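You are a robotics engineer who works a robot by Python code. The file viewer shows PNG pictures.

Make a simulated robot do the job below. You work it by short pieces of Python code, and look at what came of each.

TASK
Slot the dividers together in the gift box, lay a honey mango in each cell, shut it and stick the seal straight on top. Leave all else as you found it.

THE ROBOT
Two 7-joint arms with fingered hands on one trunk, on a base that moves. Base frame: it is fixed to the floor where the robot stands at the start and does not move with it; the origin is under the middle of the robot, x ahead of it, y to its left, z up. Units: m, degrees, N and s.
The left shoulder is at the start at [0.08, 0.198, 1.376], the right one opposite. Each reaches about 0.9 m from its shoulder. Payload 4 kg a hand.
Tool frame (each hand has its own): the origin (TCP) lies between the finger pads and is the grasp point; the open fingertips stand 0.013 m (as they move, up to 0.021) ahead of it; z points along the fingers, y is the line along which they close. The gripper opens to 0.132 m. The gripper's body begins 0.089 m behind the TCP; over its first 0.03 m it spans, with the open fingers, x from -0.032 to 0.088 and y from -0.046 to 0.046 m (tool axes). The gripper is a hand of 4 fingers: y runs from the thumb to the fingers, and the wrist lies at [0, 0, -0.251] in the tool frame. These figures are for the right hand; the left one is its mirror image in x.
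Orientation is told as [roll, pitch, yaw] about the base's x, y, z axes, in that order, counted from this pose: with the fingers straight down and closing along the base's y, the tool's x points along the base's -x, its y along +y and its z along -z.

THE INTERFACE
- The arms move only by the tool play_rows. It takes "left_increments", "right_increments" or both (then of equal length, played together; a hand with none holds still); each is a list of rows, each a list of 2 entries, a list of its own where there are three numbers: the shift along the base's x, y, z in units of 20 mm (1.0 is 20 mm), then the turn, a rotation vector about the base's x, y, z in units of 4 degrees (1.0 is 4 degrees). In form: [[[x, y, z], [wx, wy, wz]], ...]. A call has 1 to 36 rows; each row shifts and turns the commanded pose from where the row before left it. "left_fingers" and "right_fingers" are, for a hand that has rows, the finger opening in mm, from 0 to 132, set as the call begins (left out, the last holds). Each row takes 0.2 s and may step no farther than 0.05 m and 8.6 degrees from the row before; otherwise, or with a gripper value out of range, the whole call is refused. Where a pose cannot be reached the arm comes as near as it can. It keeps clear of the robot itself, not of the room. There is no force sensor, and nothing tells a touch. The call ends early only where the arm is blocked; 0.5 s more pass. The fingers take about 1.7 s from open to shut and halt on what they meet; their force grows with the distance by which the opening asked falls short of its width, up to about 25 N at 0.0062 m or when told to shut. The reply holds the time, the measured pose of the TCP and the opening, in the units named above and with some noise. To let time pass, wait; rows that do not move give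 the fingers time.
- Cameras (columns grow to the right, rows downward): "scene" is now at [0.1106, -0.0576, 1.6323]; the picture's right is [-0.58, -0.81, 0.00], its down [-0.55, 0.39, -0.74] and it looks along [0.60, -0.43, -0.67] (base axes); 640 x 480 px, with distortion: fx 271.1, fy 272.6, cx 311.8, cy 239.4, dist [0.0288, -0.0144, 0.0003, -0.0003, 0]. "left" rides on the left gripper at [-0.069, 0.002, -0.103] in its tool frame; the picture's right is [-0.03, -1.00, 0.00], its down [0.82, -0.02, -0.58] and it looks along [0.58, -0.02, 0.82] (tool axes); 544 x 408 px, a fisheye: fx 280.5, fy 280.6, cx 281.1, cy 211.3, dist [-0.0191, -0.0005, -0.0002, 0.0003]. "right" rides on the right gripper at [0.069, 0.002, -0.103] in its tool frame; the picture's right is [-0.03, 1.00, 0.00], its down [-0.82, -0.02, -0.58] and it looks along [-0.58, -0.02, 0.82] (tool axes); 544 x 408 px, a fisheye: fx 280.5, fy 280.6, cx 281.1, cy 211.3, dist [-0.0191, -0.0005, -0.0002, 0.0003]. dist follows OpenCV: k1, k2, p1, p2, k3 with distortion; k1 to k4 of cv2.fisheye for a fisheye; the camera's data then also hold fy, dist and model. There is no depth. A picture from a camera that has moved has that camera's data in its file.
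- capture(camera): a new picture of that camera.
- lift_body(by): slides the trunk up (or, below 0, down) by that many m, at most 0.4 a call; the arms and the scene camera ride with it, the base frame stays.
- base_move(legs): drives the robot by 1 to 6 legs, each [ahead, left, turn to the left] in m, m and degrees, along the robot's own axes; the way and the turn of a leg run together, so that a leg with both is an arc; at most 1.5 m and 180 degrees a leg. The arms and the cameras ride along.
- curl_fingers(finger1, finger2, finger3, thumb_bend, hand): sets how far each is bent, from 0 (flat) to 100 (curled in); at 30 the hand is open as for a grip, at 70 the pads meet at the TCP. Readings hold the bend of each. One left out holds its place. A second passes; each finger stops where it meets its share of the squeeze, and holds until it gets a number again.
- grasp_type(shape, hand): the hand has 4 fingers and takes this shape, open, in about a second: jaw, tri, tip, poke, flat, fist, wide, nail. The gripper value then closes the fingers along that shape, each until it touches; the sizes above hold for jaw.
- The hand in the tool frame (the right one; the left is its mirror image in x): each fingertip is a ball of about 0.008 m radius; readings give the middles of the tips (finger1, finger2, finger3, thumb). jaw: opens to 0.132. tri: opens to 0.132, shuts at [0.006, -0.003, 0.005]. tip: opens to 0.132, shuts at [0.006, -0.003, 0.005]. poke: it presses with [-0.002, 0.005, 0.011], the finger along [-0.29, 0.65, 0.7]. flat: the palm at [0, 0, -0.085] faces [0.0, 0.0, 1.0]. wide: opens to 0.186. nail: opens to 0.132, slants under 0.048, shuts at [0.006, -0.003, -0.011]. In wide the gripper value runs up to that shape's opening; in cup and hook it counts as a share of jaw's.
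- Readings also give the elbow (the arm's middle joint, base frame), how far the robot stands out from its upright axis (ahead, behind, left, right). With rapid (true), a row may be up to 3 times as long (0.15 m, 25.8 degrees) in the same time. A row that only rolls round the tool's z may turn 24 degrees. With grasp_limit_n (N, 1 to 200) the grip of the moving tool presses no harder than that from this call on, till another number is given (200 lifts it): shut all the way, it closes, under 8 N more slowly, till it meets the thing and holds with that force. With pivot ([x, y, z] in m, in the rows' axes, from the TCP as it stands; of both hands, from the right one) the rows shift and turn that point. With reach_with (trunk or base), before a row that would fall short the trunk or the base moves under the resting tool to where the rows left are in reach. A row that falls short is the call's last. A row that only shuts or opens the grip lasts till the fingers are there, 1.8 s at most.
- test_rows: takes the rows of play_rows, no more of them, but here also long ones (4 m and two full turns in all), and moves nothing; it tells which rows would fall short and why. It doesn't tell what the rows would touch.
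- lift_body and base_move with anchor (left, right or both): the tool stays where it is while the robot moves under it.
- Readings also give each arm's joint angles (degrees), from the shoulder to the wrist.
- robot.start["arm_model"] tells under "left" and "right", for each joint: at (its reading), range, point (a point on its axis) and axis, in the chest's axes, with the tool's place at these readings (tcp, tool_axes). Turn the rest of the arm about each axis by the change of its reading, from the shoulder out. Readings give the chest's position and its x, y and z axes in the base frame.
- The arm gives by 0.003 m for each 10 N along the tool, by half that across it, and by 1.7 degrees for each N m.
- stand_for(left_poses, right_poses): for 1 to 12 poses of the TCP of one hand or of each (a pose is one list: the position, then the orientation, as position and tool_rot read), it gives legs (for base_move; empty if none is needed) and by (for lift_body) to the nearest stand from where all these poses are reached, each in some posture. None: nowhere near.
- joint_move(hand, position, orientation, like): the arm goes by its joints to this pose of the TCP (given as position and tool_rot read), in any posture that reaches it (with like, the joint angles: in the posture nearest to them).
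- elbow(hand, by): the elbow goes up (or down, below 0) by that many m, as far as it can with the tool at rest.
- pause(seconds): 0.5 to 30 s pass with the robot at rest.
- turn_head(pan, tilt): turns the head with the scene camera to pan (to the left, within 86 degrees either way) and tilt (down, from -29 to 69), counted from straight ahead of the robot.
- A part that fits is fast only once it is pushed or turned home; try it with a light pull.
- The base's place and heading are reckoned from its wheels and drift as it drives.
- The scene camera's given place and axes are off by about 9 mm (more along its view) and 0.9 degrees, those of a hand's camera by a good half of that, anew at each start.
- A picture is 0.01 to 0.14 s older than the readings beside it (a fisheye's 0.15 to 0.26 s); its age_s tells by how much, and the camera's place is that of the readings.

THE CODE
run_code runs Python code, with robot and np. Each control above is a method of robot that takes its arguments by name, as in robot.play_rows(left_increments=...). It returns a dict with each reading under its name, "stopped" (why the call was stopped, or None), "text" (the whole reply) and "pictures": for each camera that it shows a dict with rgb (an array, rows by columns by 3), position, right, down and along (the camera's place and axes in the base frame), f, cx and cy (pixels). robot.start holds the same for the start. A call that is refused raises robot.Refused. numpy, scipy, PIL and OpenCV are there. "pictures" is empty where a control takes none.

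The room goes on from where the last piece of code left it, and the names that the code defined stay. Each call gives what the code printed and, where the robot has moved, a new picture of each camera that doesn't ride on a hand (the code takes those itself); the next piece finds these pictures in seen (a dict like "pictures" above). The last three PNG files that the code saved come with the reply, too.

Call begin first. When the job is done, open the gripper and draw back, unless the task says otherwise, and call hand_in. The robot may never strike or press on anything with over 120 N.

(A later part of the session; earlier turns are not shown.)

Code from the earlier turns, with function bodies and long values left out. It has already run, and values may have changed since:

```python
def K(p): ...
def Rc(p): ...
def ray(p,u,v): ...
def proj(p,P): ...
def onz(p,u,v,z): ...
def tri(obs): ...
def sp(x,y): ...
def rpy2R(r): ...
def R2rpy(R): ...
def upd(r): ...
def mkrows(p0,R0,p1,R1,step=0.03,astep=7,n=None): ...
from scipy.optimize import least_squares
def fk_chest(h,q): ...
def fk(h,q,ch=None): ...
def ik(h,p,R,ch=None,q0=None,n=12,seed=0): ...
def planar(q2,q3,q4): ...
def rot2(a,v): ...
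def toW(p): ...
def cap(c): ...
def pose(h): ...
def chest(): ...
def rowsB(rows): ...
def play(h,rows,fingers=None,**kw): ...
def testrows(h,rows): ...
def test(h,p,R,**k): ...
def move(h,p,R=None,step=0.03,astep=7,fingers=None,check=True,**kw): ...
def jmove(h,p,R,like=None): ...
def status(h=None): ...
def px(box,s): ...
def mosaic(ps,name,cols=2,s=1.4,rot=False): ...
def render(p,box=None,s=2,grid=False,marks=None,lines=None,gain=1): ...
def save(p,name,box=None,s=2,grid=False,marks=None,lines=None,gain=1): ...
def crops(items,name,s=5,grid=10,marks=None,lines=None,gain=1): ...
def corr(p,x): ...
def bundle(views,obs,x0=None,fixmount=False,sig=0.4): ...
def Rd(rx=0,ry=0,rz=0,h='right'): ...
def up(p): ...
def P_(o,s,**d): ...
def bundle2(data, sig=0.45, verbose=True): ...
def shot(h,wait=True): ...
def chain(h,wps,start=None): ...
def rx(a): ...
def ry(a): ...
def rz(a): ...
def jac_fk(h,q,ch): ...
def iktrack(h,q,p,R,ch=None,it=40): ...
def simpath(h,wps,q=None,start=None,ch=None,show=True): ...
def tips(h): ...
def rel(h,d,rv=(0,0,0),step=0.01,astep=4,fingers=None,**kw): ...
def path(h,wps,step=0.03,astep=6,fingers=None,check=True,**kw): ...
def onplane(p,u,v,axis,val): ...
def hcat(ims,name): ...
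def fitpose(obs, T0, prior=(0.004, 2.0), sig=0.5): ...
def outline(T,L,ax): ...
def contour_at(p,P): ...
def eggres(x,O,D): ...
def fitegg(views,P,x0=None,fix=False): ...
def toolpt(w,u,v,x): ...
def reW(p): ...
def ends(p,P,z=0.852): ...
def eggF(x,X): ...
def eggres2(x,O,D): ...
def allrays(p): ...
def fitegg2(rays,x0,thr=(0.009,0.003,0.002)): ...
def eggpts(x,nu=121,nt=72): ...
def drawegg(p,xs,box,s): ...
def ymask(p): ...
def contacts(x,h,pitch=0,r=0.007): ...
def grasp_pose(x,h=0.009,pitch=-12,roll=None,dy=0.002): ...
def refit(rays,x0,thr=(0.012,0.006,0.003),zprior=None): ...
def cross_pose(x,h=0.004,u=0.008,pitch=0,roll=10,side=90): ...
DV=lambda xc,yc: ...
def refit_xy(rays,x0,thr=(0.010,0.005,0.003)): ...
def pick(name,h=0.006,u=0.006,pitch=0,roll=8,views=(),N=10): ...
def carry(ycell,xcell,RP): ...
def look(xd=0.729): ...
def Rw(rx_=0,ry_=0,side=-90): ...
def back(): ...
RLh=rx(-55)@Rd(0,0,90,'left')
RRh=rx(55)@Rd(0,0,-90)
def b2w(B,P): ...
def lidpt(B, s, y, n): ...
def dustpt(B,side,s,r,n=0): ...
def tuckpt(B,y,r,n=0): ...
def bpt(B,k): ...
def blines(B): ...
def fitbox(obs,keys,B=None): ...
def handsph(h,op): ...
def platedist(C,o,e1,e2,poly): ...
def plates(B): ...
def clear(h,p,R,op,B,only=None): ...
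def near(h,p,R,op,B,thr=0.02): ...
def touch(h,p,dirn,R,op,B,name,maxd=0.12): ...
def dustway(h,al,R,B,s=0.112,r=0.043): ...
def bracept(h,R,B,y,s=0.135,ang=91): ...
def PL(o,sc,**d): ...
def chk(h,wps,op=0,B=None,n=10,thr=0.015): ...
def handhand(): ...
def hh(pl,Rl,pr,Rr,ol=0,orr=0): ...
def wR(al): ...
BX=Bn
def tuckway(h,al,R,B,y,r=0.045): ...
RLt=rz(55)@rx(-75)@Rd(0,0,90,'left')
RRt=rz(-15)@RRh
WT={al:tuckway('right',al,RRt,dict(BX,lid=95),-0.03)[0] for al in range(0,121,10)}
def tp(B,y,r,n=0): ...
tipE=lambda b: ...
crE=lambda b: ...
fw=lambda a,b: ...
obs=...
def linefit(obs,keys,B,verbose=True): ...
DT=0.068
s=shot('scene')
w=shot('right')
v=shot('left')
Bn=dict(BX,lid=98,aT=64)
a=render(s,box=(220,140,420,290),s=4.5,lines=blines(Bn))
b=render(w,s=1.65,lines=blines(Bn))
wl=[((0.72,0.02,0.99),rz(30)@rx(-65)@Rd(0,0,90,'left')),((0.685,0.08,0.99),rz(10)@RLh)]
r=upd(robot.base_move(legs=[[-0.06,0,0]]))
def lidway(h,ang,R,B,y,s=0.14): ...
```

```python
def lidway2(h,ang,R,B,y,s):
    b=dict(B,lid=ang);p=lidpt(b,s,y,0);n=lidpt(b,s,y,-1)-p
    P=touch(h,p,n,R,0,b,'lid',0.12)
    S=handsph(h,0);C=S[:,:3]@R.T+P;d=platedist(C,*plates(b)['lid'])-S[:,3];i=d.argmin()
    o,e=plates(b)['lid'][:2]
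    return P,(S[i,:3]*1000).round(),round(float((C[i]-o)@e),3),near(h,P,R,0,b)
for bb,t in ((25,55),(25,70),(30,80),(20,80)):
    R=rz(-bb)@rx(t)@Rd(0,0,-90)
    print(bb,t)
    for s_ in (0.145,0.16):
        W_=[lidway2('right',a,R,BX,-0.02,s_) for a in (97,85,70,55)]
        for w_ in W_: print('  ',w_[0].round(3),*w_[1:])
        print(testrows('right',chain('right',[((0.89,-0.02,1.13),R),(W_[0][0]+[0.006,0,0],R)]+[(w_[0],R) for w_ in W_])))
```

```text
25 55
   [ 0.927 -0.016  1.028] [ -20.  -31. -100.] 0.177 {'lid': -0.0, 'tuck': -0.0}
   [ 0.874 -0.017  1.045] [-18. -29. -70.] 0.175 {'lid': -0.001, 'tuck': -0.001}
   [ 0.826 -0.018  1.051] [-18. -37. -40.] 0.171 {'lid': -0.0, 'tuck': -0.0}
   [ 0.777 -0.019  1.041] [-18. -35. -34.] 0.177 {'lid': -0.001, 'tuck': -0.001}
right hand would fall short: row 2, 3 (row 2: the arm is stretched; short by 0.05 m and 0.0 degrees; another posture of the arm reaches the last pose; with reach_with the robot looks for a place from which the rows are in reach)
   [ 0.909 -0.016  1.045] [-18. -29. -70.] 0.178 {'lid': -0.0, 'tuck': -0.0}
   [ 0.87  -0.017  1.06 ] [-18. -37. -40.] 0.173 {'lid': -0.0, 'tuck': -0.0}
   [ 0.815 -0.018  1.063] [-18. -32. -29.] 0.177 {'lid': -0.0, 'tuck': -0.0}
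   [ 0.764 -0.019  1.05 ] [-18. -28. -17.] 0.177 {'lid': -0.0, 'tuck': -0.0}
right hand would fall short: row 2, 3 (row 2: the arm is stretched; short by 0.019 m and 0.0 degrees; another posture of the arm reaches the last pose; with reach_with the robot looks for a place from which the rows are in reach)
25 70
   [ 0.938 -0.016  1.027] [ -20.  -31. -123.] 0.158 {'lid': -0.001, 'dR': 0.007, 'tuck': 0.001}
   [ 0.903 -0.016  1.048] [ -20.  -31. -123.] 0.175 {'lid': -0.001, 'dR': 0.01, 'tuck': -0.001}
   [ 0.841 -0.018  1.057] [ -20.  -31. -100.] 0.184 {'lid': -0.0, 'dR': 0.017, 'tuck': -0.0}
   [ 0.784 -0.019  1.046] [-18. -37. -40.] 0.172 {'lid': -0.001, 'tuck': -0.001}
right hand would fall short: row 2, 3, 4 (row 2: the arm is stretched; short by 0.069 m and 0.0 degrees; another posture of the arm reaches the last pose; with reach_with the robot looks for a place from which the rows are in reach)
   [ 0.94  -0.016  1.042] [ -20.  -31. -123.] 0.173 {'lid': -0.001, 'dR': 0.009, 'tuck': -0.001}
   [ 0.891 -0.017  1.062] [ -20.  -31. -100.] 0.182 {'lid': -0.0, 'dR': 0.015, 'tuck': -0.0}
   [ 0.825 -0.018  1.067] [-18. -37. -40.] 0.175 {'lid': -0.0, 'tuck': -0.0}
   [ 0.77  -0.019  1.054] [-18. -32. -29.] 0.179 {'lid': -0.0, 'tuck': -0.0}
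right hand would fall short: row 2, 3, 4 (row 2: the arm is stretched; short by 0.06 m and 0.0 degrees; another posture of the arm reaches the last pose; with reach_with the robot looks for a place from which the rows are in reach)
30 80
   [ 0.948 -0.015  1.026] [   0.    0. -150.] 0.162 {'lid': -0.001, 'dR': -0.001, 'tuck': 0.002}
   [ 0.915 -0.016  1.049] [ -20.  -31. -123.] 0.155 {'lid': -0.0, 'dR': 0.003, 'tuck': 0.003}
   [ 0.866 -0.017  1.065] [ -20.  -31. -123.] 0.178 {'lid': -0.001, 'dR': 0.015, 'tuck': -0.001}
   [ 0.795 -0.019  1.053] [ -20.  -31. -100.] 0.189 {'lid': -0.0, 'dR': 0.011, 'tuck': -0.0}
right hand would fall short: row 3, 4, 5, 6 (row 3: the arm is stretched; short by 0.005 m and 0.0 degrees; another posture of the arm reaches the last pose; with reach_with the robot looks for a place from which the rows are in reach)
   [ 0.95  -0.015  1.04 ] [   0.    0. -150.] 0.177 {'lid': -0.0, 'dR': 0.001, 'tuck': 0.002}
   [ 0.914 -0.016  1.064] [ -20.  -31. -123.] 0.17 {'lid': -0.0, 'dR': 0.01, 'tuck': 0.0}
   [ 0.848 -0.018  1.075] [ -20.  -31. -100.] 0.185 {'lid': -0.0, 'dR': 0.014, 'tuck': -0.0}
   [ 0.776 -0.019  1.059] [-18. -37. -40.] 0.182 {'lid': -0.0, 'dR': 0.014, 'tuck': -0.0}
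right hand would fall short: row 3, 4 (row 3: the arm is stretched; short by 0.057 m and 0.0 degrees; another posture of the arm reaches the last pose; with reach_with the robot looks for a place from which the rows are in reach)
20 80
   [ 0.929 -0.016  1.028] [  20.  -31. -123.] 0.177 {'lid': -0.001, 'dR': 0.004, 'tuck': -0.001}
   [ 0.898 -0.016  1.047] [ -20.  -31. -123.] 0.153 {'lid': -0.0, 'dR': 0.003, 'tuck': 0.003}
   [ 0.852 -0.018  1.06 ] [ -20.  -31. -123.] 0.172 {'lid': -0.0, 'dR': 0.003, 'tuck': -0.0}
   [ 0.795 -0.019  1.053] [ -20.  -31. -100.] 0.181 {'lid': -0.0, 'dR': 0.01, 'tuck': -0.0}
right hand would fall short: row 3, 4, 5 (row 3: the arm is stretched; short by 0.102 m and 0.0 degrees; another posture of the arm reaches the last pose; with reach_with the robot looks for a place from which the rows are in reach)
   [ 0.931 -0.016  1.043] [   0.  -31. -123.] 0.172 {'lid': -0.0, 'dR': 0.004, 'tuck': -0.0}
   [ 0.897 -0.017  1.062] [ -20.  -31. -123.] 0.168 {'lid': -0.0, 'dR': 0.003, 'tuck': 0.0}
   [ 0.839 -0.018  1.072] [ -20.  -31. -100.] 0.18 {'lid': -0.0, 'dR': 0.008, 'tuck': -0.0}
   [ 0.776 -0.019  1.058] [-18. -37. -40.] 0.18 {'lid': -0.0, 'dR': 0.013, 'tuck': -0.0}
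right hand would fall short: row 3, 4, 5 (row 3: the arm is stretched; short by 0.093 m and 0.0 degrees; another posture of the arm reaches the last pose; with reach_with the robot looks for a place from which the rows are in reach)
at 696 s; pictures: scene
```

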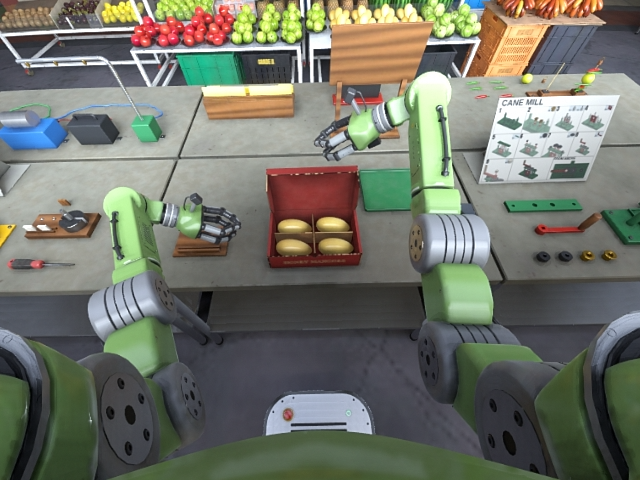

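```python
r=upd(robot.base_move(legs=[[0.09,0,0]])); print(r['stopped']); status('left'); status('right'); print(chest()[0])
RRl=rz(-10)@RRh
WLd={a:lidway2('right',a,RRl,BX,-0.02,0.135) for a in (97,90,80,70,60,50,40,30,20,10,0)}
for a,w_ in WLd.items(): print(a,w_[0].round(3),*w_[1:])
wr=[((0.915,-0.02,1.12),RRl),(WLd[97][0]+[0.008,0,0],RRl)]
print(chk('right',wr)); print(testrows('right',chain('right',wr+[(w_[0],RRl) for w_ in WLd.values()])))
s=shot('scene'); v=shot('left')
a=render(s,box=(220,150,420,300),s=4.5,lines=blines(BX)); b=render(v,s=1.65,lines=blines(BX))
hcat([a,b],'a.png')
```

```text
None
left [0.7748 0.2277 0.9886] [ -0.5 -55.1 -80. ] w 0.0 q [27.5, 11.3, 64.3, 11.3, 99.0, -128.0, 33.0] t 698.1
right [ 0.89   -0.0333  1.1691] [  -1.1   54.6 -106.1] w 0.0 q [3.4, 29.8, 57.8, 23.1, 91.0, -114.2, 61.3] t 698.1
[0.2094 0.0029 1.3601]
97 [ 0.908 -0.016  1.02 ] [ -20.  -31. -123.] 0.182 {'lid': -0.001, 'dR': 0.007, 'tuck': -0.001}
90 [ 0.885 -0.017  1.03 ] [ -20.  -31. -100.] 0.176 {'lid': -0.001, 'dR': 0.012, 'tuck': -0.001}
80 [ 0.851 -0.018  1.037] [-18. -37. -40.] 0.151 {'lid': -0.001, 'dR': 0.019, 'tuck': 0.001}
70 [ 0.823 -0.018  1.039] [-18. -37. -40.] 0.158 {'lid': -0.0, 'tuck': 0.005}
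60 [ 0.794 -0.019  1.035] [-18. -37. -40.] 0.164 {'lid': -0.001, 'tuck': 0.002}
50 [ 0.765 -0.019  1.024] [-18. -37. -40.] 0.17 {'lid': -0.001, 'tuck': -0.001}
40 [ 0.741 -0.02   1.009] [-18. -23.  -6.] 0.147 {'lid': -0.001, 'tuck': 0.001}
30 [ 0.721 -0.02   0.991] [-18. -23.  -6.] 0.151 {'lid': -0.0, 'tuck': 0.004}
20 [ 0.705 -0.021  0.968] [-18. -23.  -6.] 0.155 {'lid': -0.001, 'tuck': 0.005}
10 [ 0.693 -0.021  0.946] [-18.  -7.   5.] 0.14 {'lid': -0.0, 'tuck': 0.008}
0 [ 0.686 -0.021  0.922] [-18.   7.   5.] 0.129 {'lid': -0.0, 'tuck': 0.009, 'wF': 0.014}
[{}, {'lid': 0.007, 'dR': 0.012, 'tuck': 0.007}]
every row is in reach
at 699 s; pictures: scene, a.png
```

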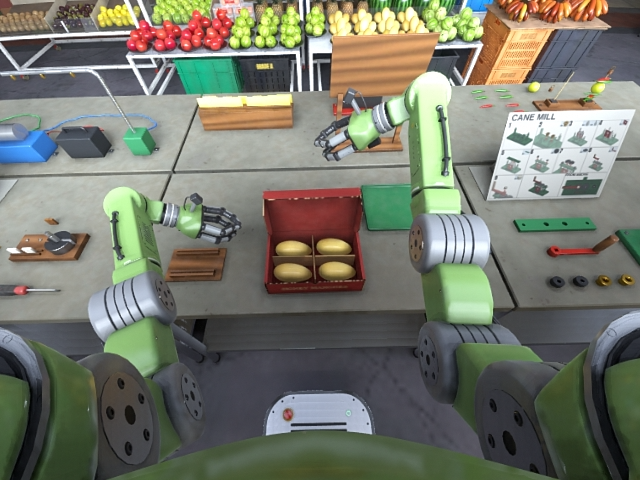

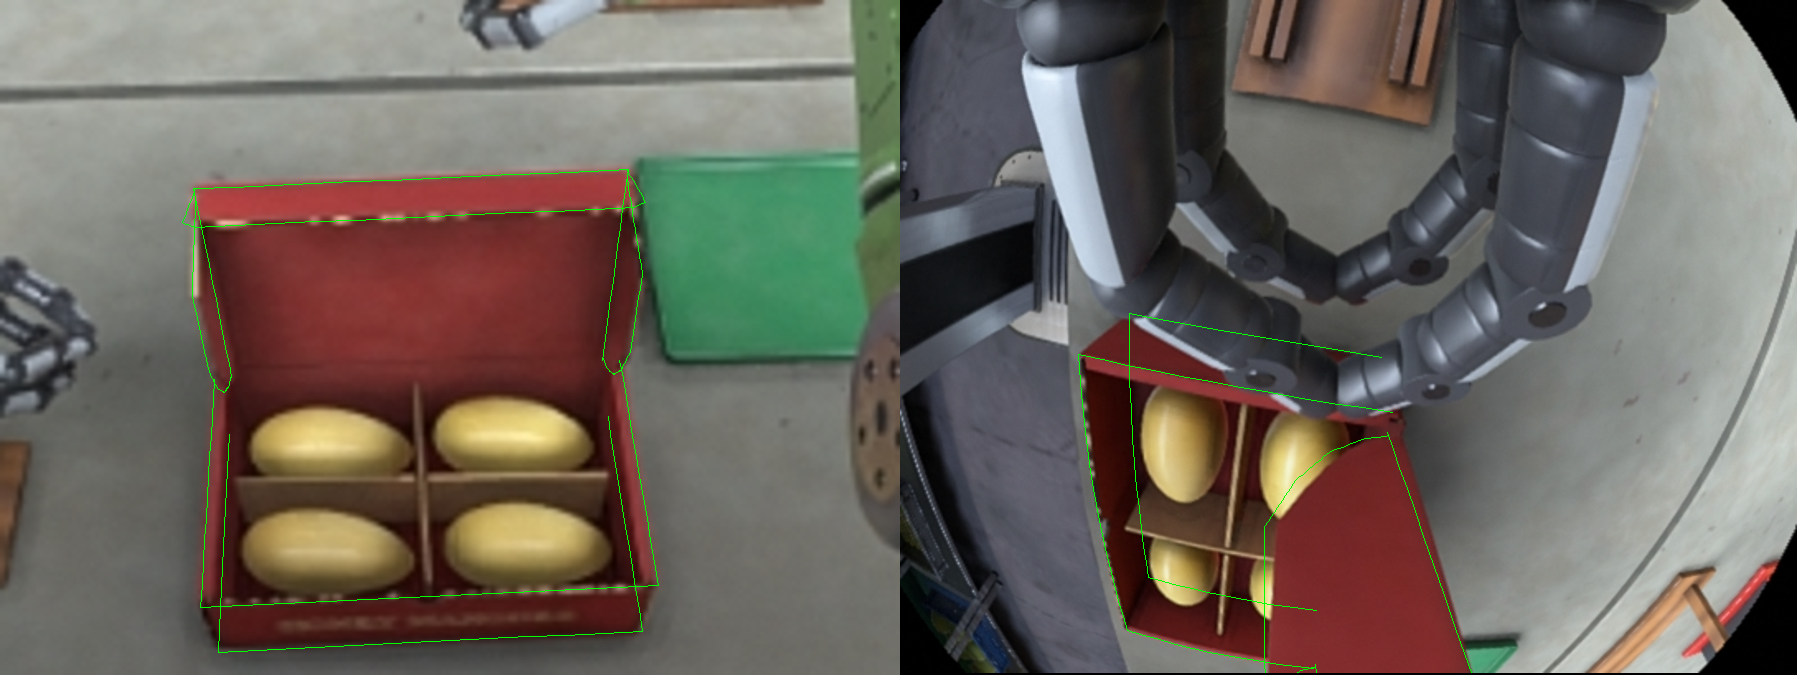

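```python
path('right',wr,step=0.015)
path('right',[(WLd[a][0],RRl) for a in (97,90,80,70,60)],step=0.006); status('right')
s=shot('scene'); v=shot('left')
Bn=dict(BX,lid=60)
a=render(s,box=(220,170,420,320),s=4.5,gain=1.3); b=render(v,box=(50,150,450,408),s=2.5,gain=1.3)
hcat([a,b],'a.png')
a=render(s,box=(220,170,420,320),s=4.5,lines=blines(Bn)); b=render(v,box=(50,150,450,408),s=2.5,lines=blines(Bn))
hcat([a,b],'b.png')
```

```text
right [ 0.7927 -0.0182  1.0346] [  -0.4   54.9 -100.3] w 0.0 q [2.7, 0.3, 63.6, 37.5, 90.4, -111.0, 49.3] t 706.7
at 708 s; pictures: scene, a.png, b.png
```

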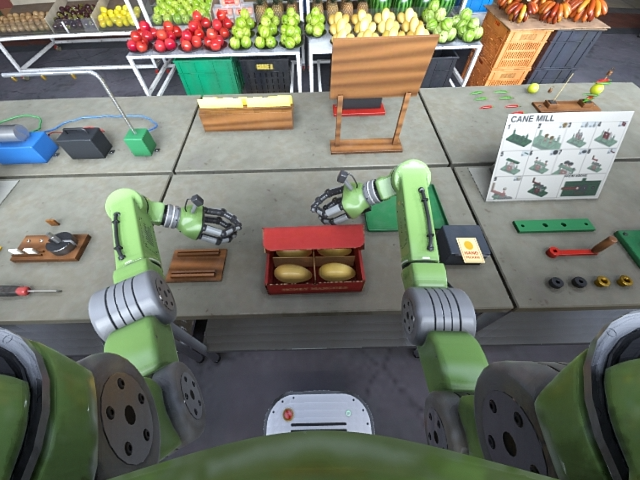

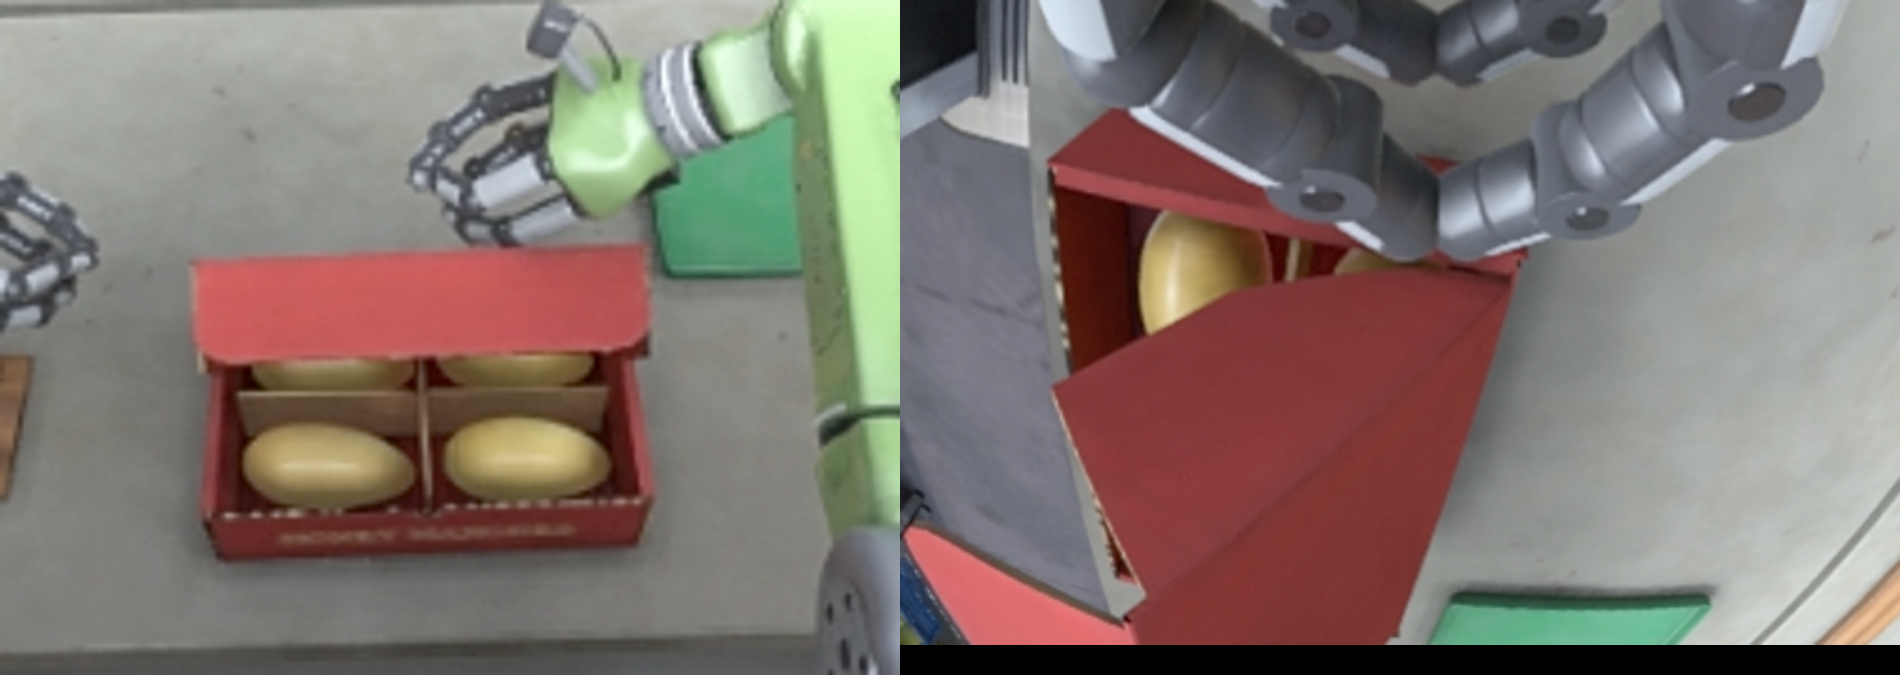

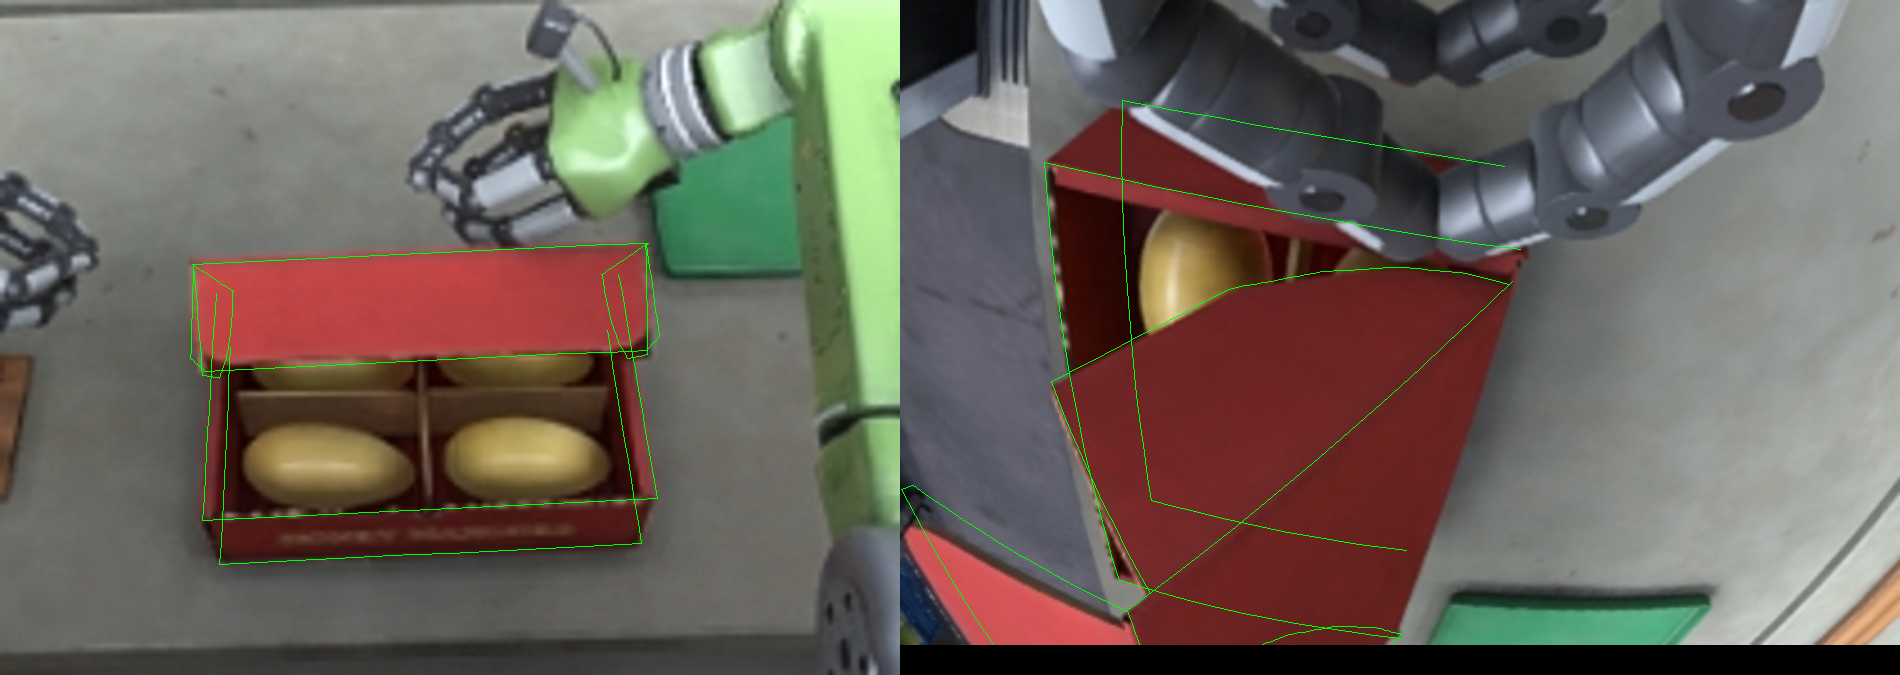

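```python
WLd.update({a:lidway2('right',a,RRl,BX,-0.02,0.135) for a in (55,47,42,36,33,27,24)})
path('right',[(WLd[a][0],RRl) for a in (55,50,47,42)],step=0.004); status('right')
s=shot('scene'); v=shot('left'); w=shot('right')
Bn=dict(BX,lid=42)
a=render(s,box=(220,190,420,320),s=4.5,gain=1.3); b=render(v,box=(50,150,450,408),s=2.5,gain=1.3)
hcat([a,b],'a.png')
a=render(s,box=(220,190,420,320),s=4.5,lines=blines(Bn)); b=render(v,box=(50,150,450,408),s=2.5,lines=blines(Bn))
hcat([a,b],'b.png')
save(w,'c.png',s=2,gain=1.3)
```

```text
right [ 0.7442 -0.0194  1.0111] [  0.4  54.8 -99.8] w 0.0 q [3.4, -13.8, 68.7, 45.8, 90.4, -111.0, 48.1] t 711.1
at 713 s; pictures: scene, a.png, b.png, c.png
```

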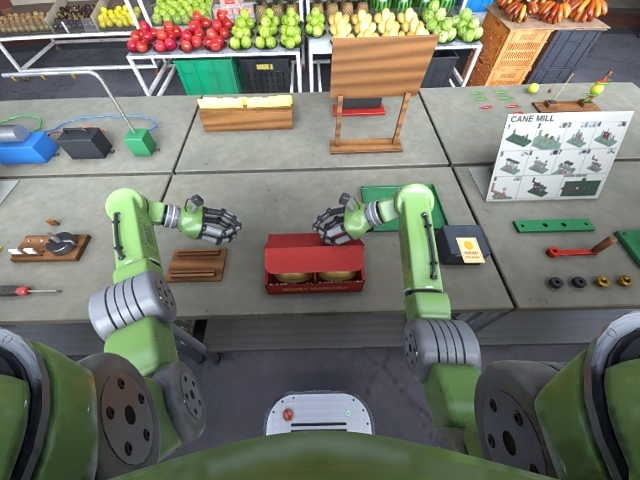

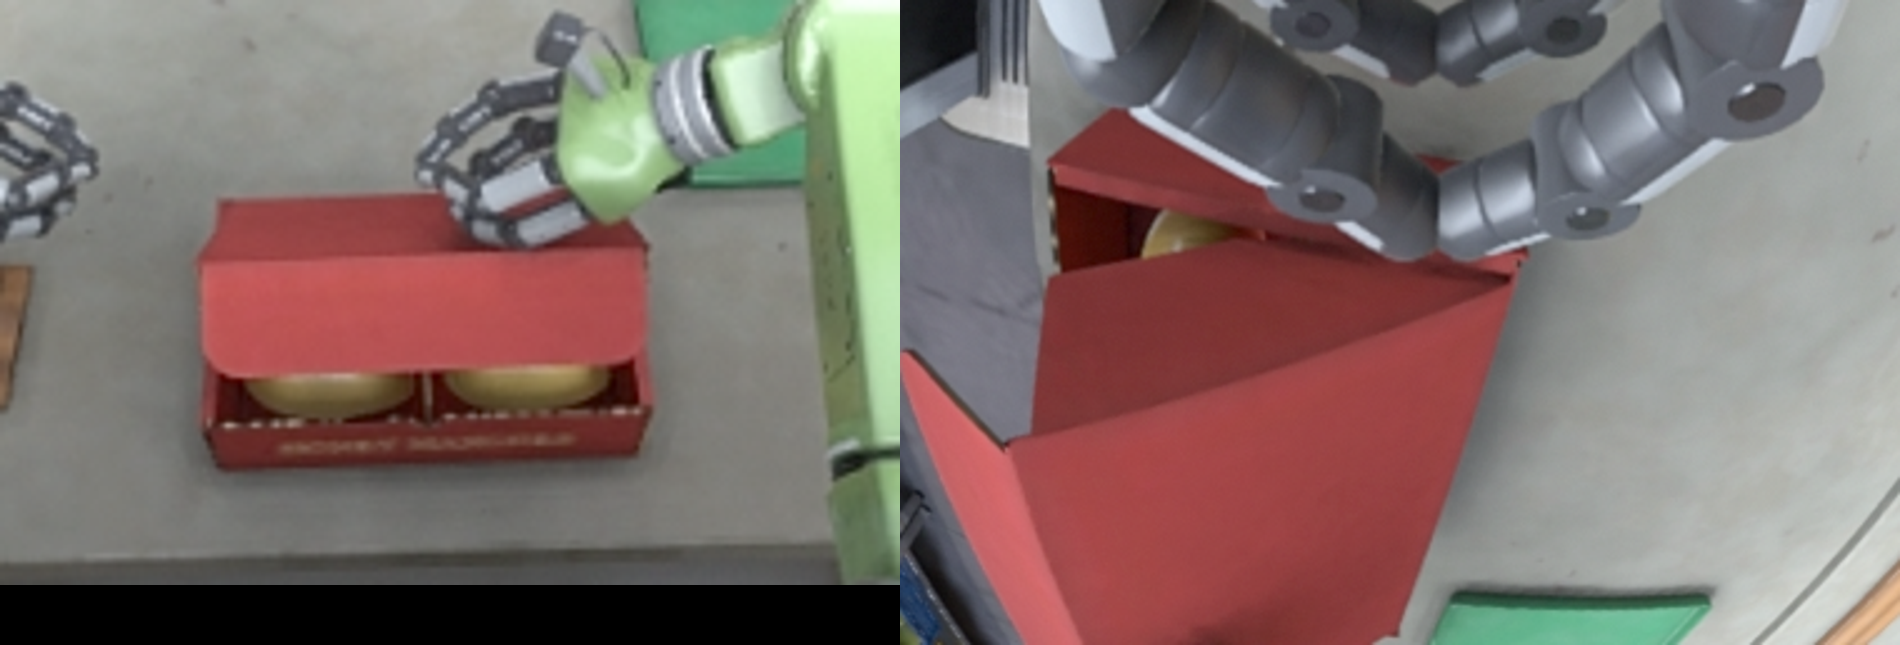

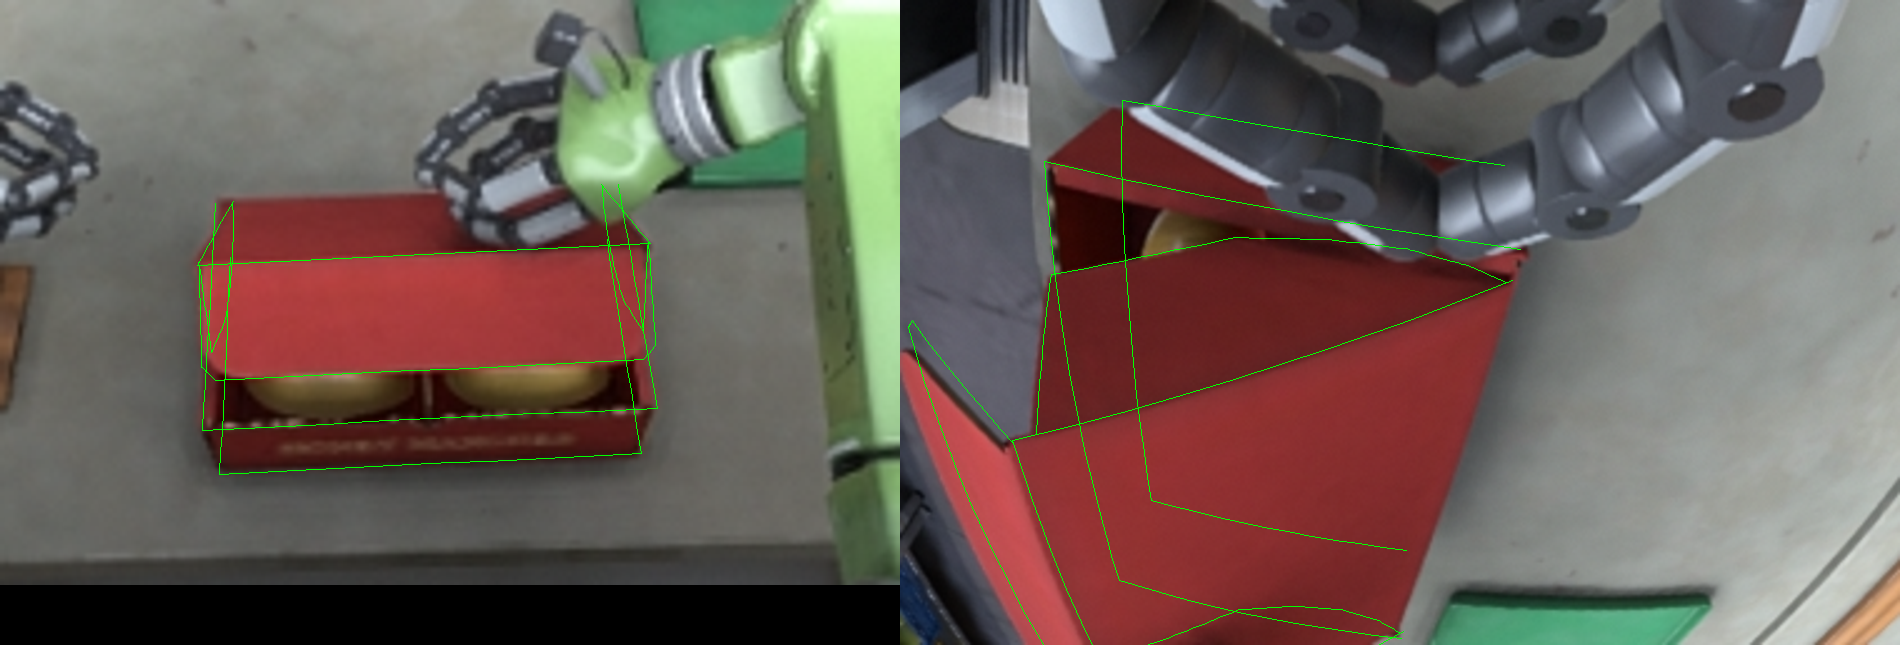

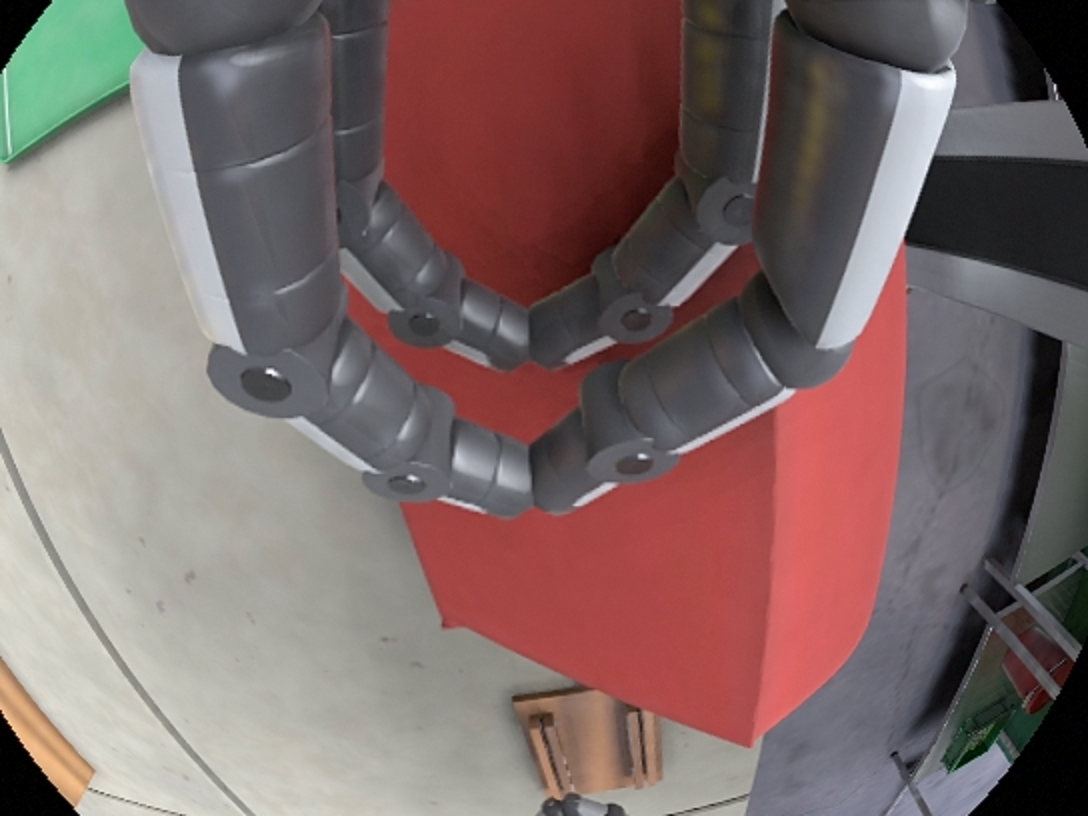

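```python
r=upd(robot.base_move(legs=[[-0.10,0,0]],anchor='right')); print(r['stopped']); status('left'); status('right'); print(chest()[0])
path('right',[(WLd[a][0],RRl) for a in (40,36,33)],step=0.004); status('right')
s=shot('scene'); v=shot('left')
Bn=dict(BX,lid=33)
a=render(s,box=(220,170,420,300),s=4.5,gain=1.3); b=render(v,box=(144,150,544,408),s=2.5,gain=1.3)
hcat([a,b],'a.png')
a=render(s,box=(220,170,420,300),s=4.5,lines=blines(Bn)); b=render(v,box=(144,150,544,408),s=2.5,lines=blines(Bn))
hcat([a,b],'b.png')
```

```text
None
left [0.6764 0.2286 0.9892] [ -0.4 -55.1 -80. ] w 0.0 q [27.4, 12.0, 63.2, 10.6, 98.1, -126.9, 31.5] t 715.4
right [ 0.7446 -0.0208  1.0096] [   0.2   54.8 -100. ] w 0.0 q [2.7, 17.0, 49.4, 27.8, 87.4, -104.9, 40.2] t 715.4
[0.108  0.0057 1.3647]
right [ 0.7264 -0.0209  0.9976] [  0.3  54.9 -99.9] w 0.0 q [2.9, 11.3, 52.2, 30.6, 87.5, -104.8, 40.0] t 717.2
at 718 s; pictures: scene, a.png, b.png
```

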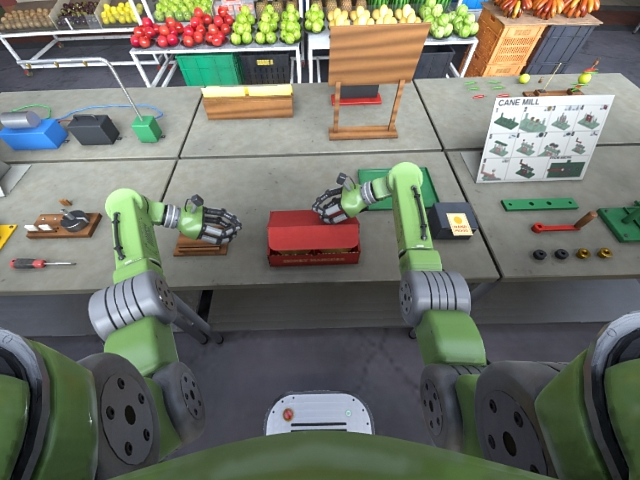

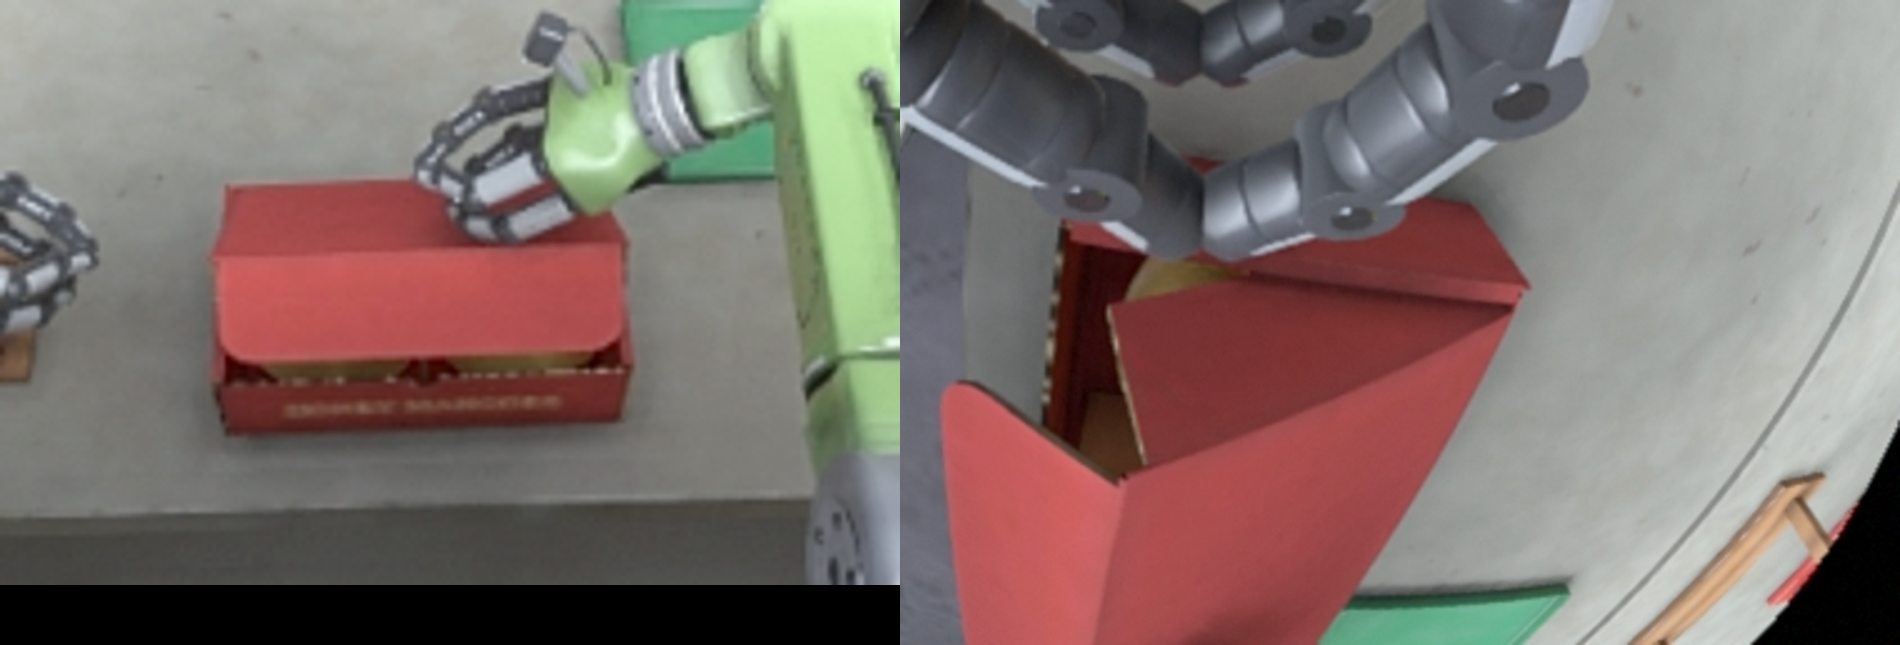

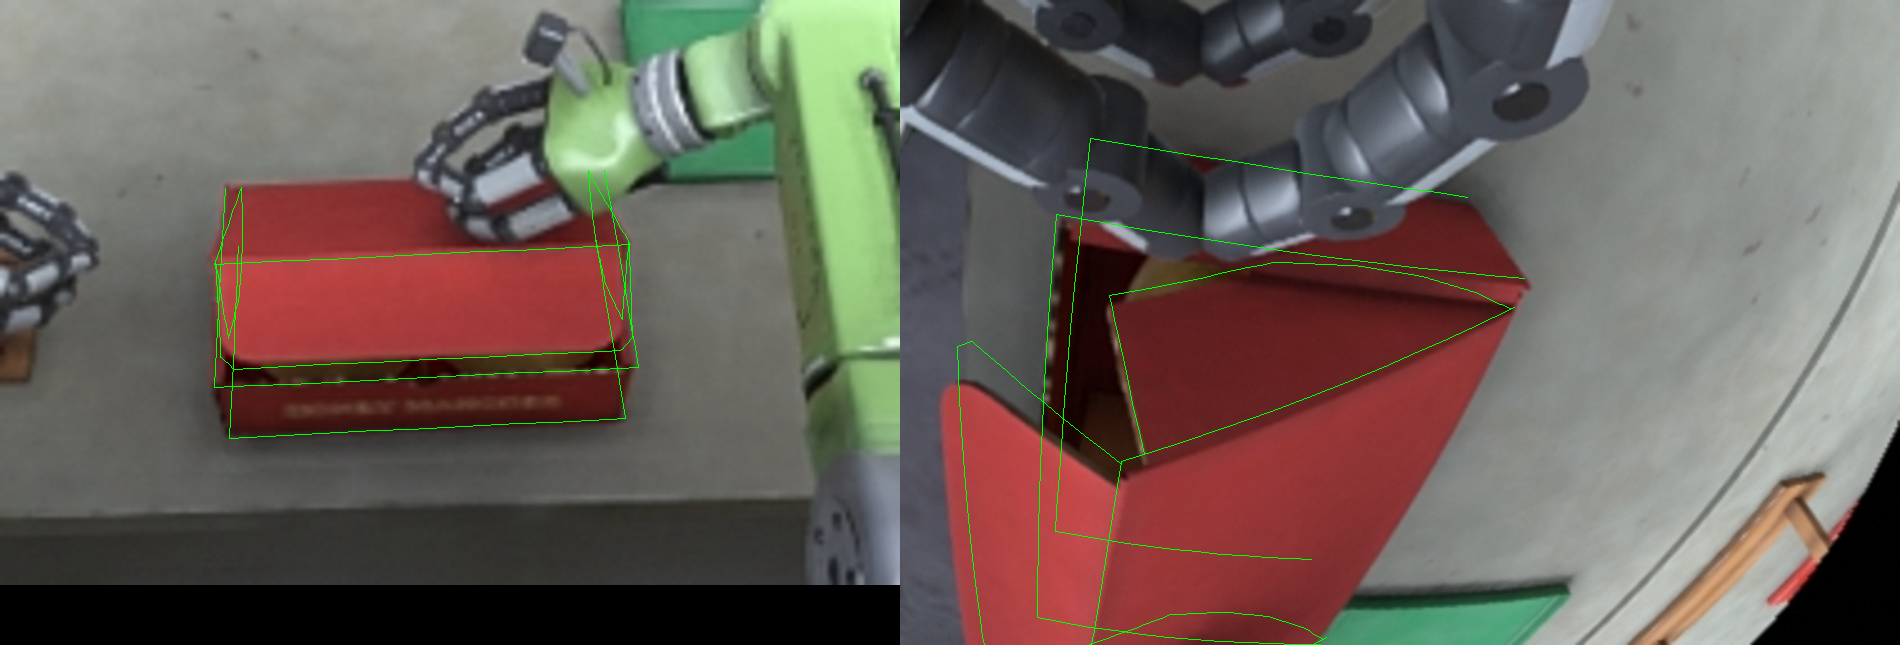

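```python
obs=[(s,P_((220,170),4.5,tFL=(213,385),tFR=(634,369),bFL=(226,435),bFR=(621,421),lidL=(215,258),lidR=(627,243))),
     (v,PL((144,150),2.5,fL1=(1109,307),tBL=(1530,288),fL0=(1143,464)))]
Bn=fitbox(obs,['x','y','yaw','lid'],dict(BX,lid=33))
RLg=rz(20)@RLh
for lid_,al in ((34,60),(34,70),(34,80),(34,90),(34,100),(34,107),(28,107),(24,107),(21,107),(19,107)):
    b=dict(Bn,lid=lid_)
    P,nn=tuckway('left',al,RLg,b,0.03,r=0.04)
    S=handsph('left',0);C=S[:,:3]@RLg.T+P;d=platedist(C,*plates(dict(b,aT=al))['tuck'])-S[:,3];i=d.argmin();o,e1,e2=plates(dict(b,aT=al))['tuck'][:3]
    tip=tuckpt(dict(b,aT=al),0,DT)-b2w(b,(0,0,.894))[0]
    pr=lidway2('right',lid_,RRl,Bn,-0.02,0.135)[0]
    print(lid_,al,P.round(3),nn,(S[i,:3]*1000).round(),'r=%.3f'%((C[i]-o)@e2),'tip',tip.round(4),'hh %.3f'%hh(P,RLg,pr,RRl))
```

```text
{'x': 0.8194, 'y': -0.0007, 'yaw': 0.6159, 'lid': 33.9271, 'aL': 89.4305, 'aR': 88.6, 'aT': 70} res [ 0.4  0.5  1.3  0.4  1.   0.6  1.1  0.2 -0.   0.5  1.2  0.2  0.9 -1.  -3.2 -1.7  0.6  0.2]
34 60 [0.628 0.027 0.998] {'lid': 0.018, 'tuck': -0.001} [18. 23. -6.] r=0.030 tip [-0.2041 -0.0022  0.0677] hh 0.050
34 70 [0.627 0.027 0.991] {'lid': 0.018, 'tuck': -0.0} [18. 23. -6.] r=0.033 tip [-0.198  -0.0021  0.0575] hh 0.052
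34 80 [0.627 0.027 0.984] {'lid': 0.017, 'tuck': -0.0} [18. 23. -6.] r=0.037 tip [-0.1902 -0.002   0.0485] hh 0.053
34 90 [0.629 0.027 0.975] {'lid': 0.013, 'tuck': -0.001} [18. 23. -6.] r=0.040 tip [-0.181  -0.0019  0.0411] hh 0.054
34 100 [0.632 0.027 0.967] {'lid': 0.007, 'tuck': -0.0} [18. 23. -6.] r=0.044 tip [-0.1707 -0.0018  0.0353] hh 0.054
34 107 [0.637 0.027 0.962] {'lid': 0.002, 'tuck': -0.001} [18. 23. -6.] r=0.046 tip [-0.1629 -0.0018  0.0324] hh 0.054
28 107 [0.629 0.027 0.943] {'lid': -0.001, 'tuck': -0.001} [-18.  37. -40.] r=-0.002 tip [-0.1653 -0.0018  0.0152] hh 0.056
24 107 [0.623 0.027 0.93 ] {'lid': -0.001, 'tuck': -0.001, 'wF': 0.014} [-18.  37. -40.] r=-0.001 tip [-0.1659 -0.0018  0.0037] hh 0.057
21 107 [0.619 0.027 0.919] {'lid': -0.001, 'tuck': -0.001, 'wF': 0.006} [-18.  37. -40.] r=0.000 tip [-0.1658 -0.0018 -0.005 ] hh 0.057
19 107 [0.617 0.027 0.913] {'lid': -0.0, 'tuck': -0.0, 'wF': 0.002} [-18.  37. -40.] r=0.001 tip [-0.1655 -0.0018 -0.0108] hh 0.058
at 718 s; pictures: none, as the robot has not moved
```

```python
BX=Bn
def gw(R,lid_,al,r=0.04,y=0.03,pr=True):
    b=dict(BX,lid=lid_)
    P,nn=tuckway('left',al,R,b,y,r=r)
    S=handsph('left',0);C=S[:,:3]@R.T+P;pl=plates(dict(b,aT=al))['tuck'];d=platedist(C,*pl)-S[:,3];i=d.argmin();o,e1,e2=pl[:3]
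    tip=tuckpt(dict(b,aT=al),0,DT)-b2w(b,(0,0,.894))[0]
    if pr: print(lid_,al,P.round(3),nn,(S[i,:3]*1000).round(),'r=%.3f'%((C[i]-o)@e2),'tip',tip.round(4))
    return P
for yw,t in ((38,58),(35,68)):
    R=rz(yw)@rx(-t)@Rd(0,0,90,'left');print(yw,t)
    Ps=[gw(R,*a,r=0.036) for a in ((34,60),(34,80),(34,100),(28,104),(24,104),(21,104),(19,104))]
    simpath('left',[((0.62,0.2,1.0),R),((0.615,0.03,1.0),R)]+[(p,R) for p in Ps[1::2]])
```

```text
38 58
34 60 [0.632 0.027 0.999] {'tuck': -0.001} [18.  7.  5.] r=0.042 tip [-0.2041 -0.0022  0.0677]
34 80 [0.633 0.027 0.983] {'lid': 0.014, 'tuck': -0.001} [18. 23. -6.] r=0.038 tip [-0.1902 -0.002   0.0485]
34 100 [0.64  0.027 0.968] {'lid': 0.005, 'tuck': -0.001} [18. 23. -6.] r=0.043 tip [-0.1707 -0.0018  0.0353]
28 104 [0.633 0.027 0.947] {'lid': 0.005, 'tuck': -0.0} [-18.  23.  -6.] r=0.013 tip [-0.1687 -0.0018  0.016 ]
24 104 [0.629 0.027 0.934] {'lid': 0.004, 'tuck': -0.001, 'wF': 0.017} [-18.  23.  -6.] r=0.014 tip [-0.1694 -0.0018  0.0042]
21 104 [0.625 0.027 0.925] {'lid': 0.005, 'tuck': -0.0, 'wF': 0.01} [-18.  23.  -6.] r=0.015 tip [-0.1693 -0.0018 -0.0047]
19 104 [0.624 0.027 0.918] {'lid': 0.004, 'tuck': -0.001, 'wF': 0.005} [-18.  23.  -6.] r=0.016 tip [-0.169  -0.0018 -0.0106]
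   [0.62 0.2  1.  ] [  29.  -39.   83.   51.   89. -103.   42.] err 0.0000 marg 12
   [0.615 0.03  1.   ] [ -0. -43.  68.  76.  68. -78.  55.] err 0.0000 marg 20
   [0.6331 0.0273 0.9829] [ -1. -36.  63.  74.  68. -76.  54.] err 0.0000 marg 30
   [0.6329 0.0273 0.9473] [ -1. -33.  57.  72.  68. -72.  49.] err 0.0000 marg 33
   [0.6249 0.0272 0.9246] [ -1. -33.  53.  73.  69. -70.  45.] err 0.0000 marg 33
35 68
34 60 [0.631 0.027 1.001] {'tuck': -0.001} [18. 23. -6.] r=0.032 tip [-0.2041 -0.0022  0.0677]
34 80 [0.63  0.027 0.986] {'lid': 0.019, 'tuck': -0.0} [18. 23. -6.] r=0.038 tip [-0.1902 -0.002   0.0485]
34 100 [0.637 0.027 0.97 ] {'lid': 0.009, 'tuck': -0.0} [18. 23. -6.] r=0.044 tip [-0.1707 -0.0018  0.0353]
28 104 [0.634 0.027 0.947] {'lid': 0.005, 'tuck': -0.001} [18. 23. -6.] r=0.047 tip [-0.1687 -0.0018  0.016 ]
24 104 [0.63  0.027 0.934] {'lid': 0.005, 'tuck': -0.001, 'wF': 0.015} [-18.  23.  -6.] r=0.014 tip [-0.1694 -0.0018  0.0042]
21 104 [0.627 0.027 0.924] {'lid': 0.005, 'tuck': -0.001, 'wF': 0.007} [-18.  23.  -6.] r=0.015 tip [-0.1693 -0.0018 -0.0047]
19 104 [0.625 0.027 0.918] {'lid': 0.005, 'tuck': -0.0, 'wF': 0.001} [-18.  23.  -6.] r=0.015 tip [-0.169  -0.0018 -0.0106]
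   [0.62 0.2  1.  ] [  33.  -35.   81.   43.  101. -105.   33.] err 0.0000 marg 14
   [0.615 0.03  1.   ] [  4. -43.  69.  69.  83. -74.  38.] err 0.0000 marg 21
   [0.6302 0.0272 0.9857] [  3. -37.  63.  68.  83. -73.  37.] err 0.0000 marg 29
   [0.6338 0.0273 0.9471] [  3. -33.  56.  65.  85. -70.  31.] err 0.0000 marg 33
   [0.6269 0.0272 0.9244] [  3. -31.  52.  65.  86. -69.  28.] err 0.0000 marg 35
at 718 s; pictures: none, as the robot has not moved
```

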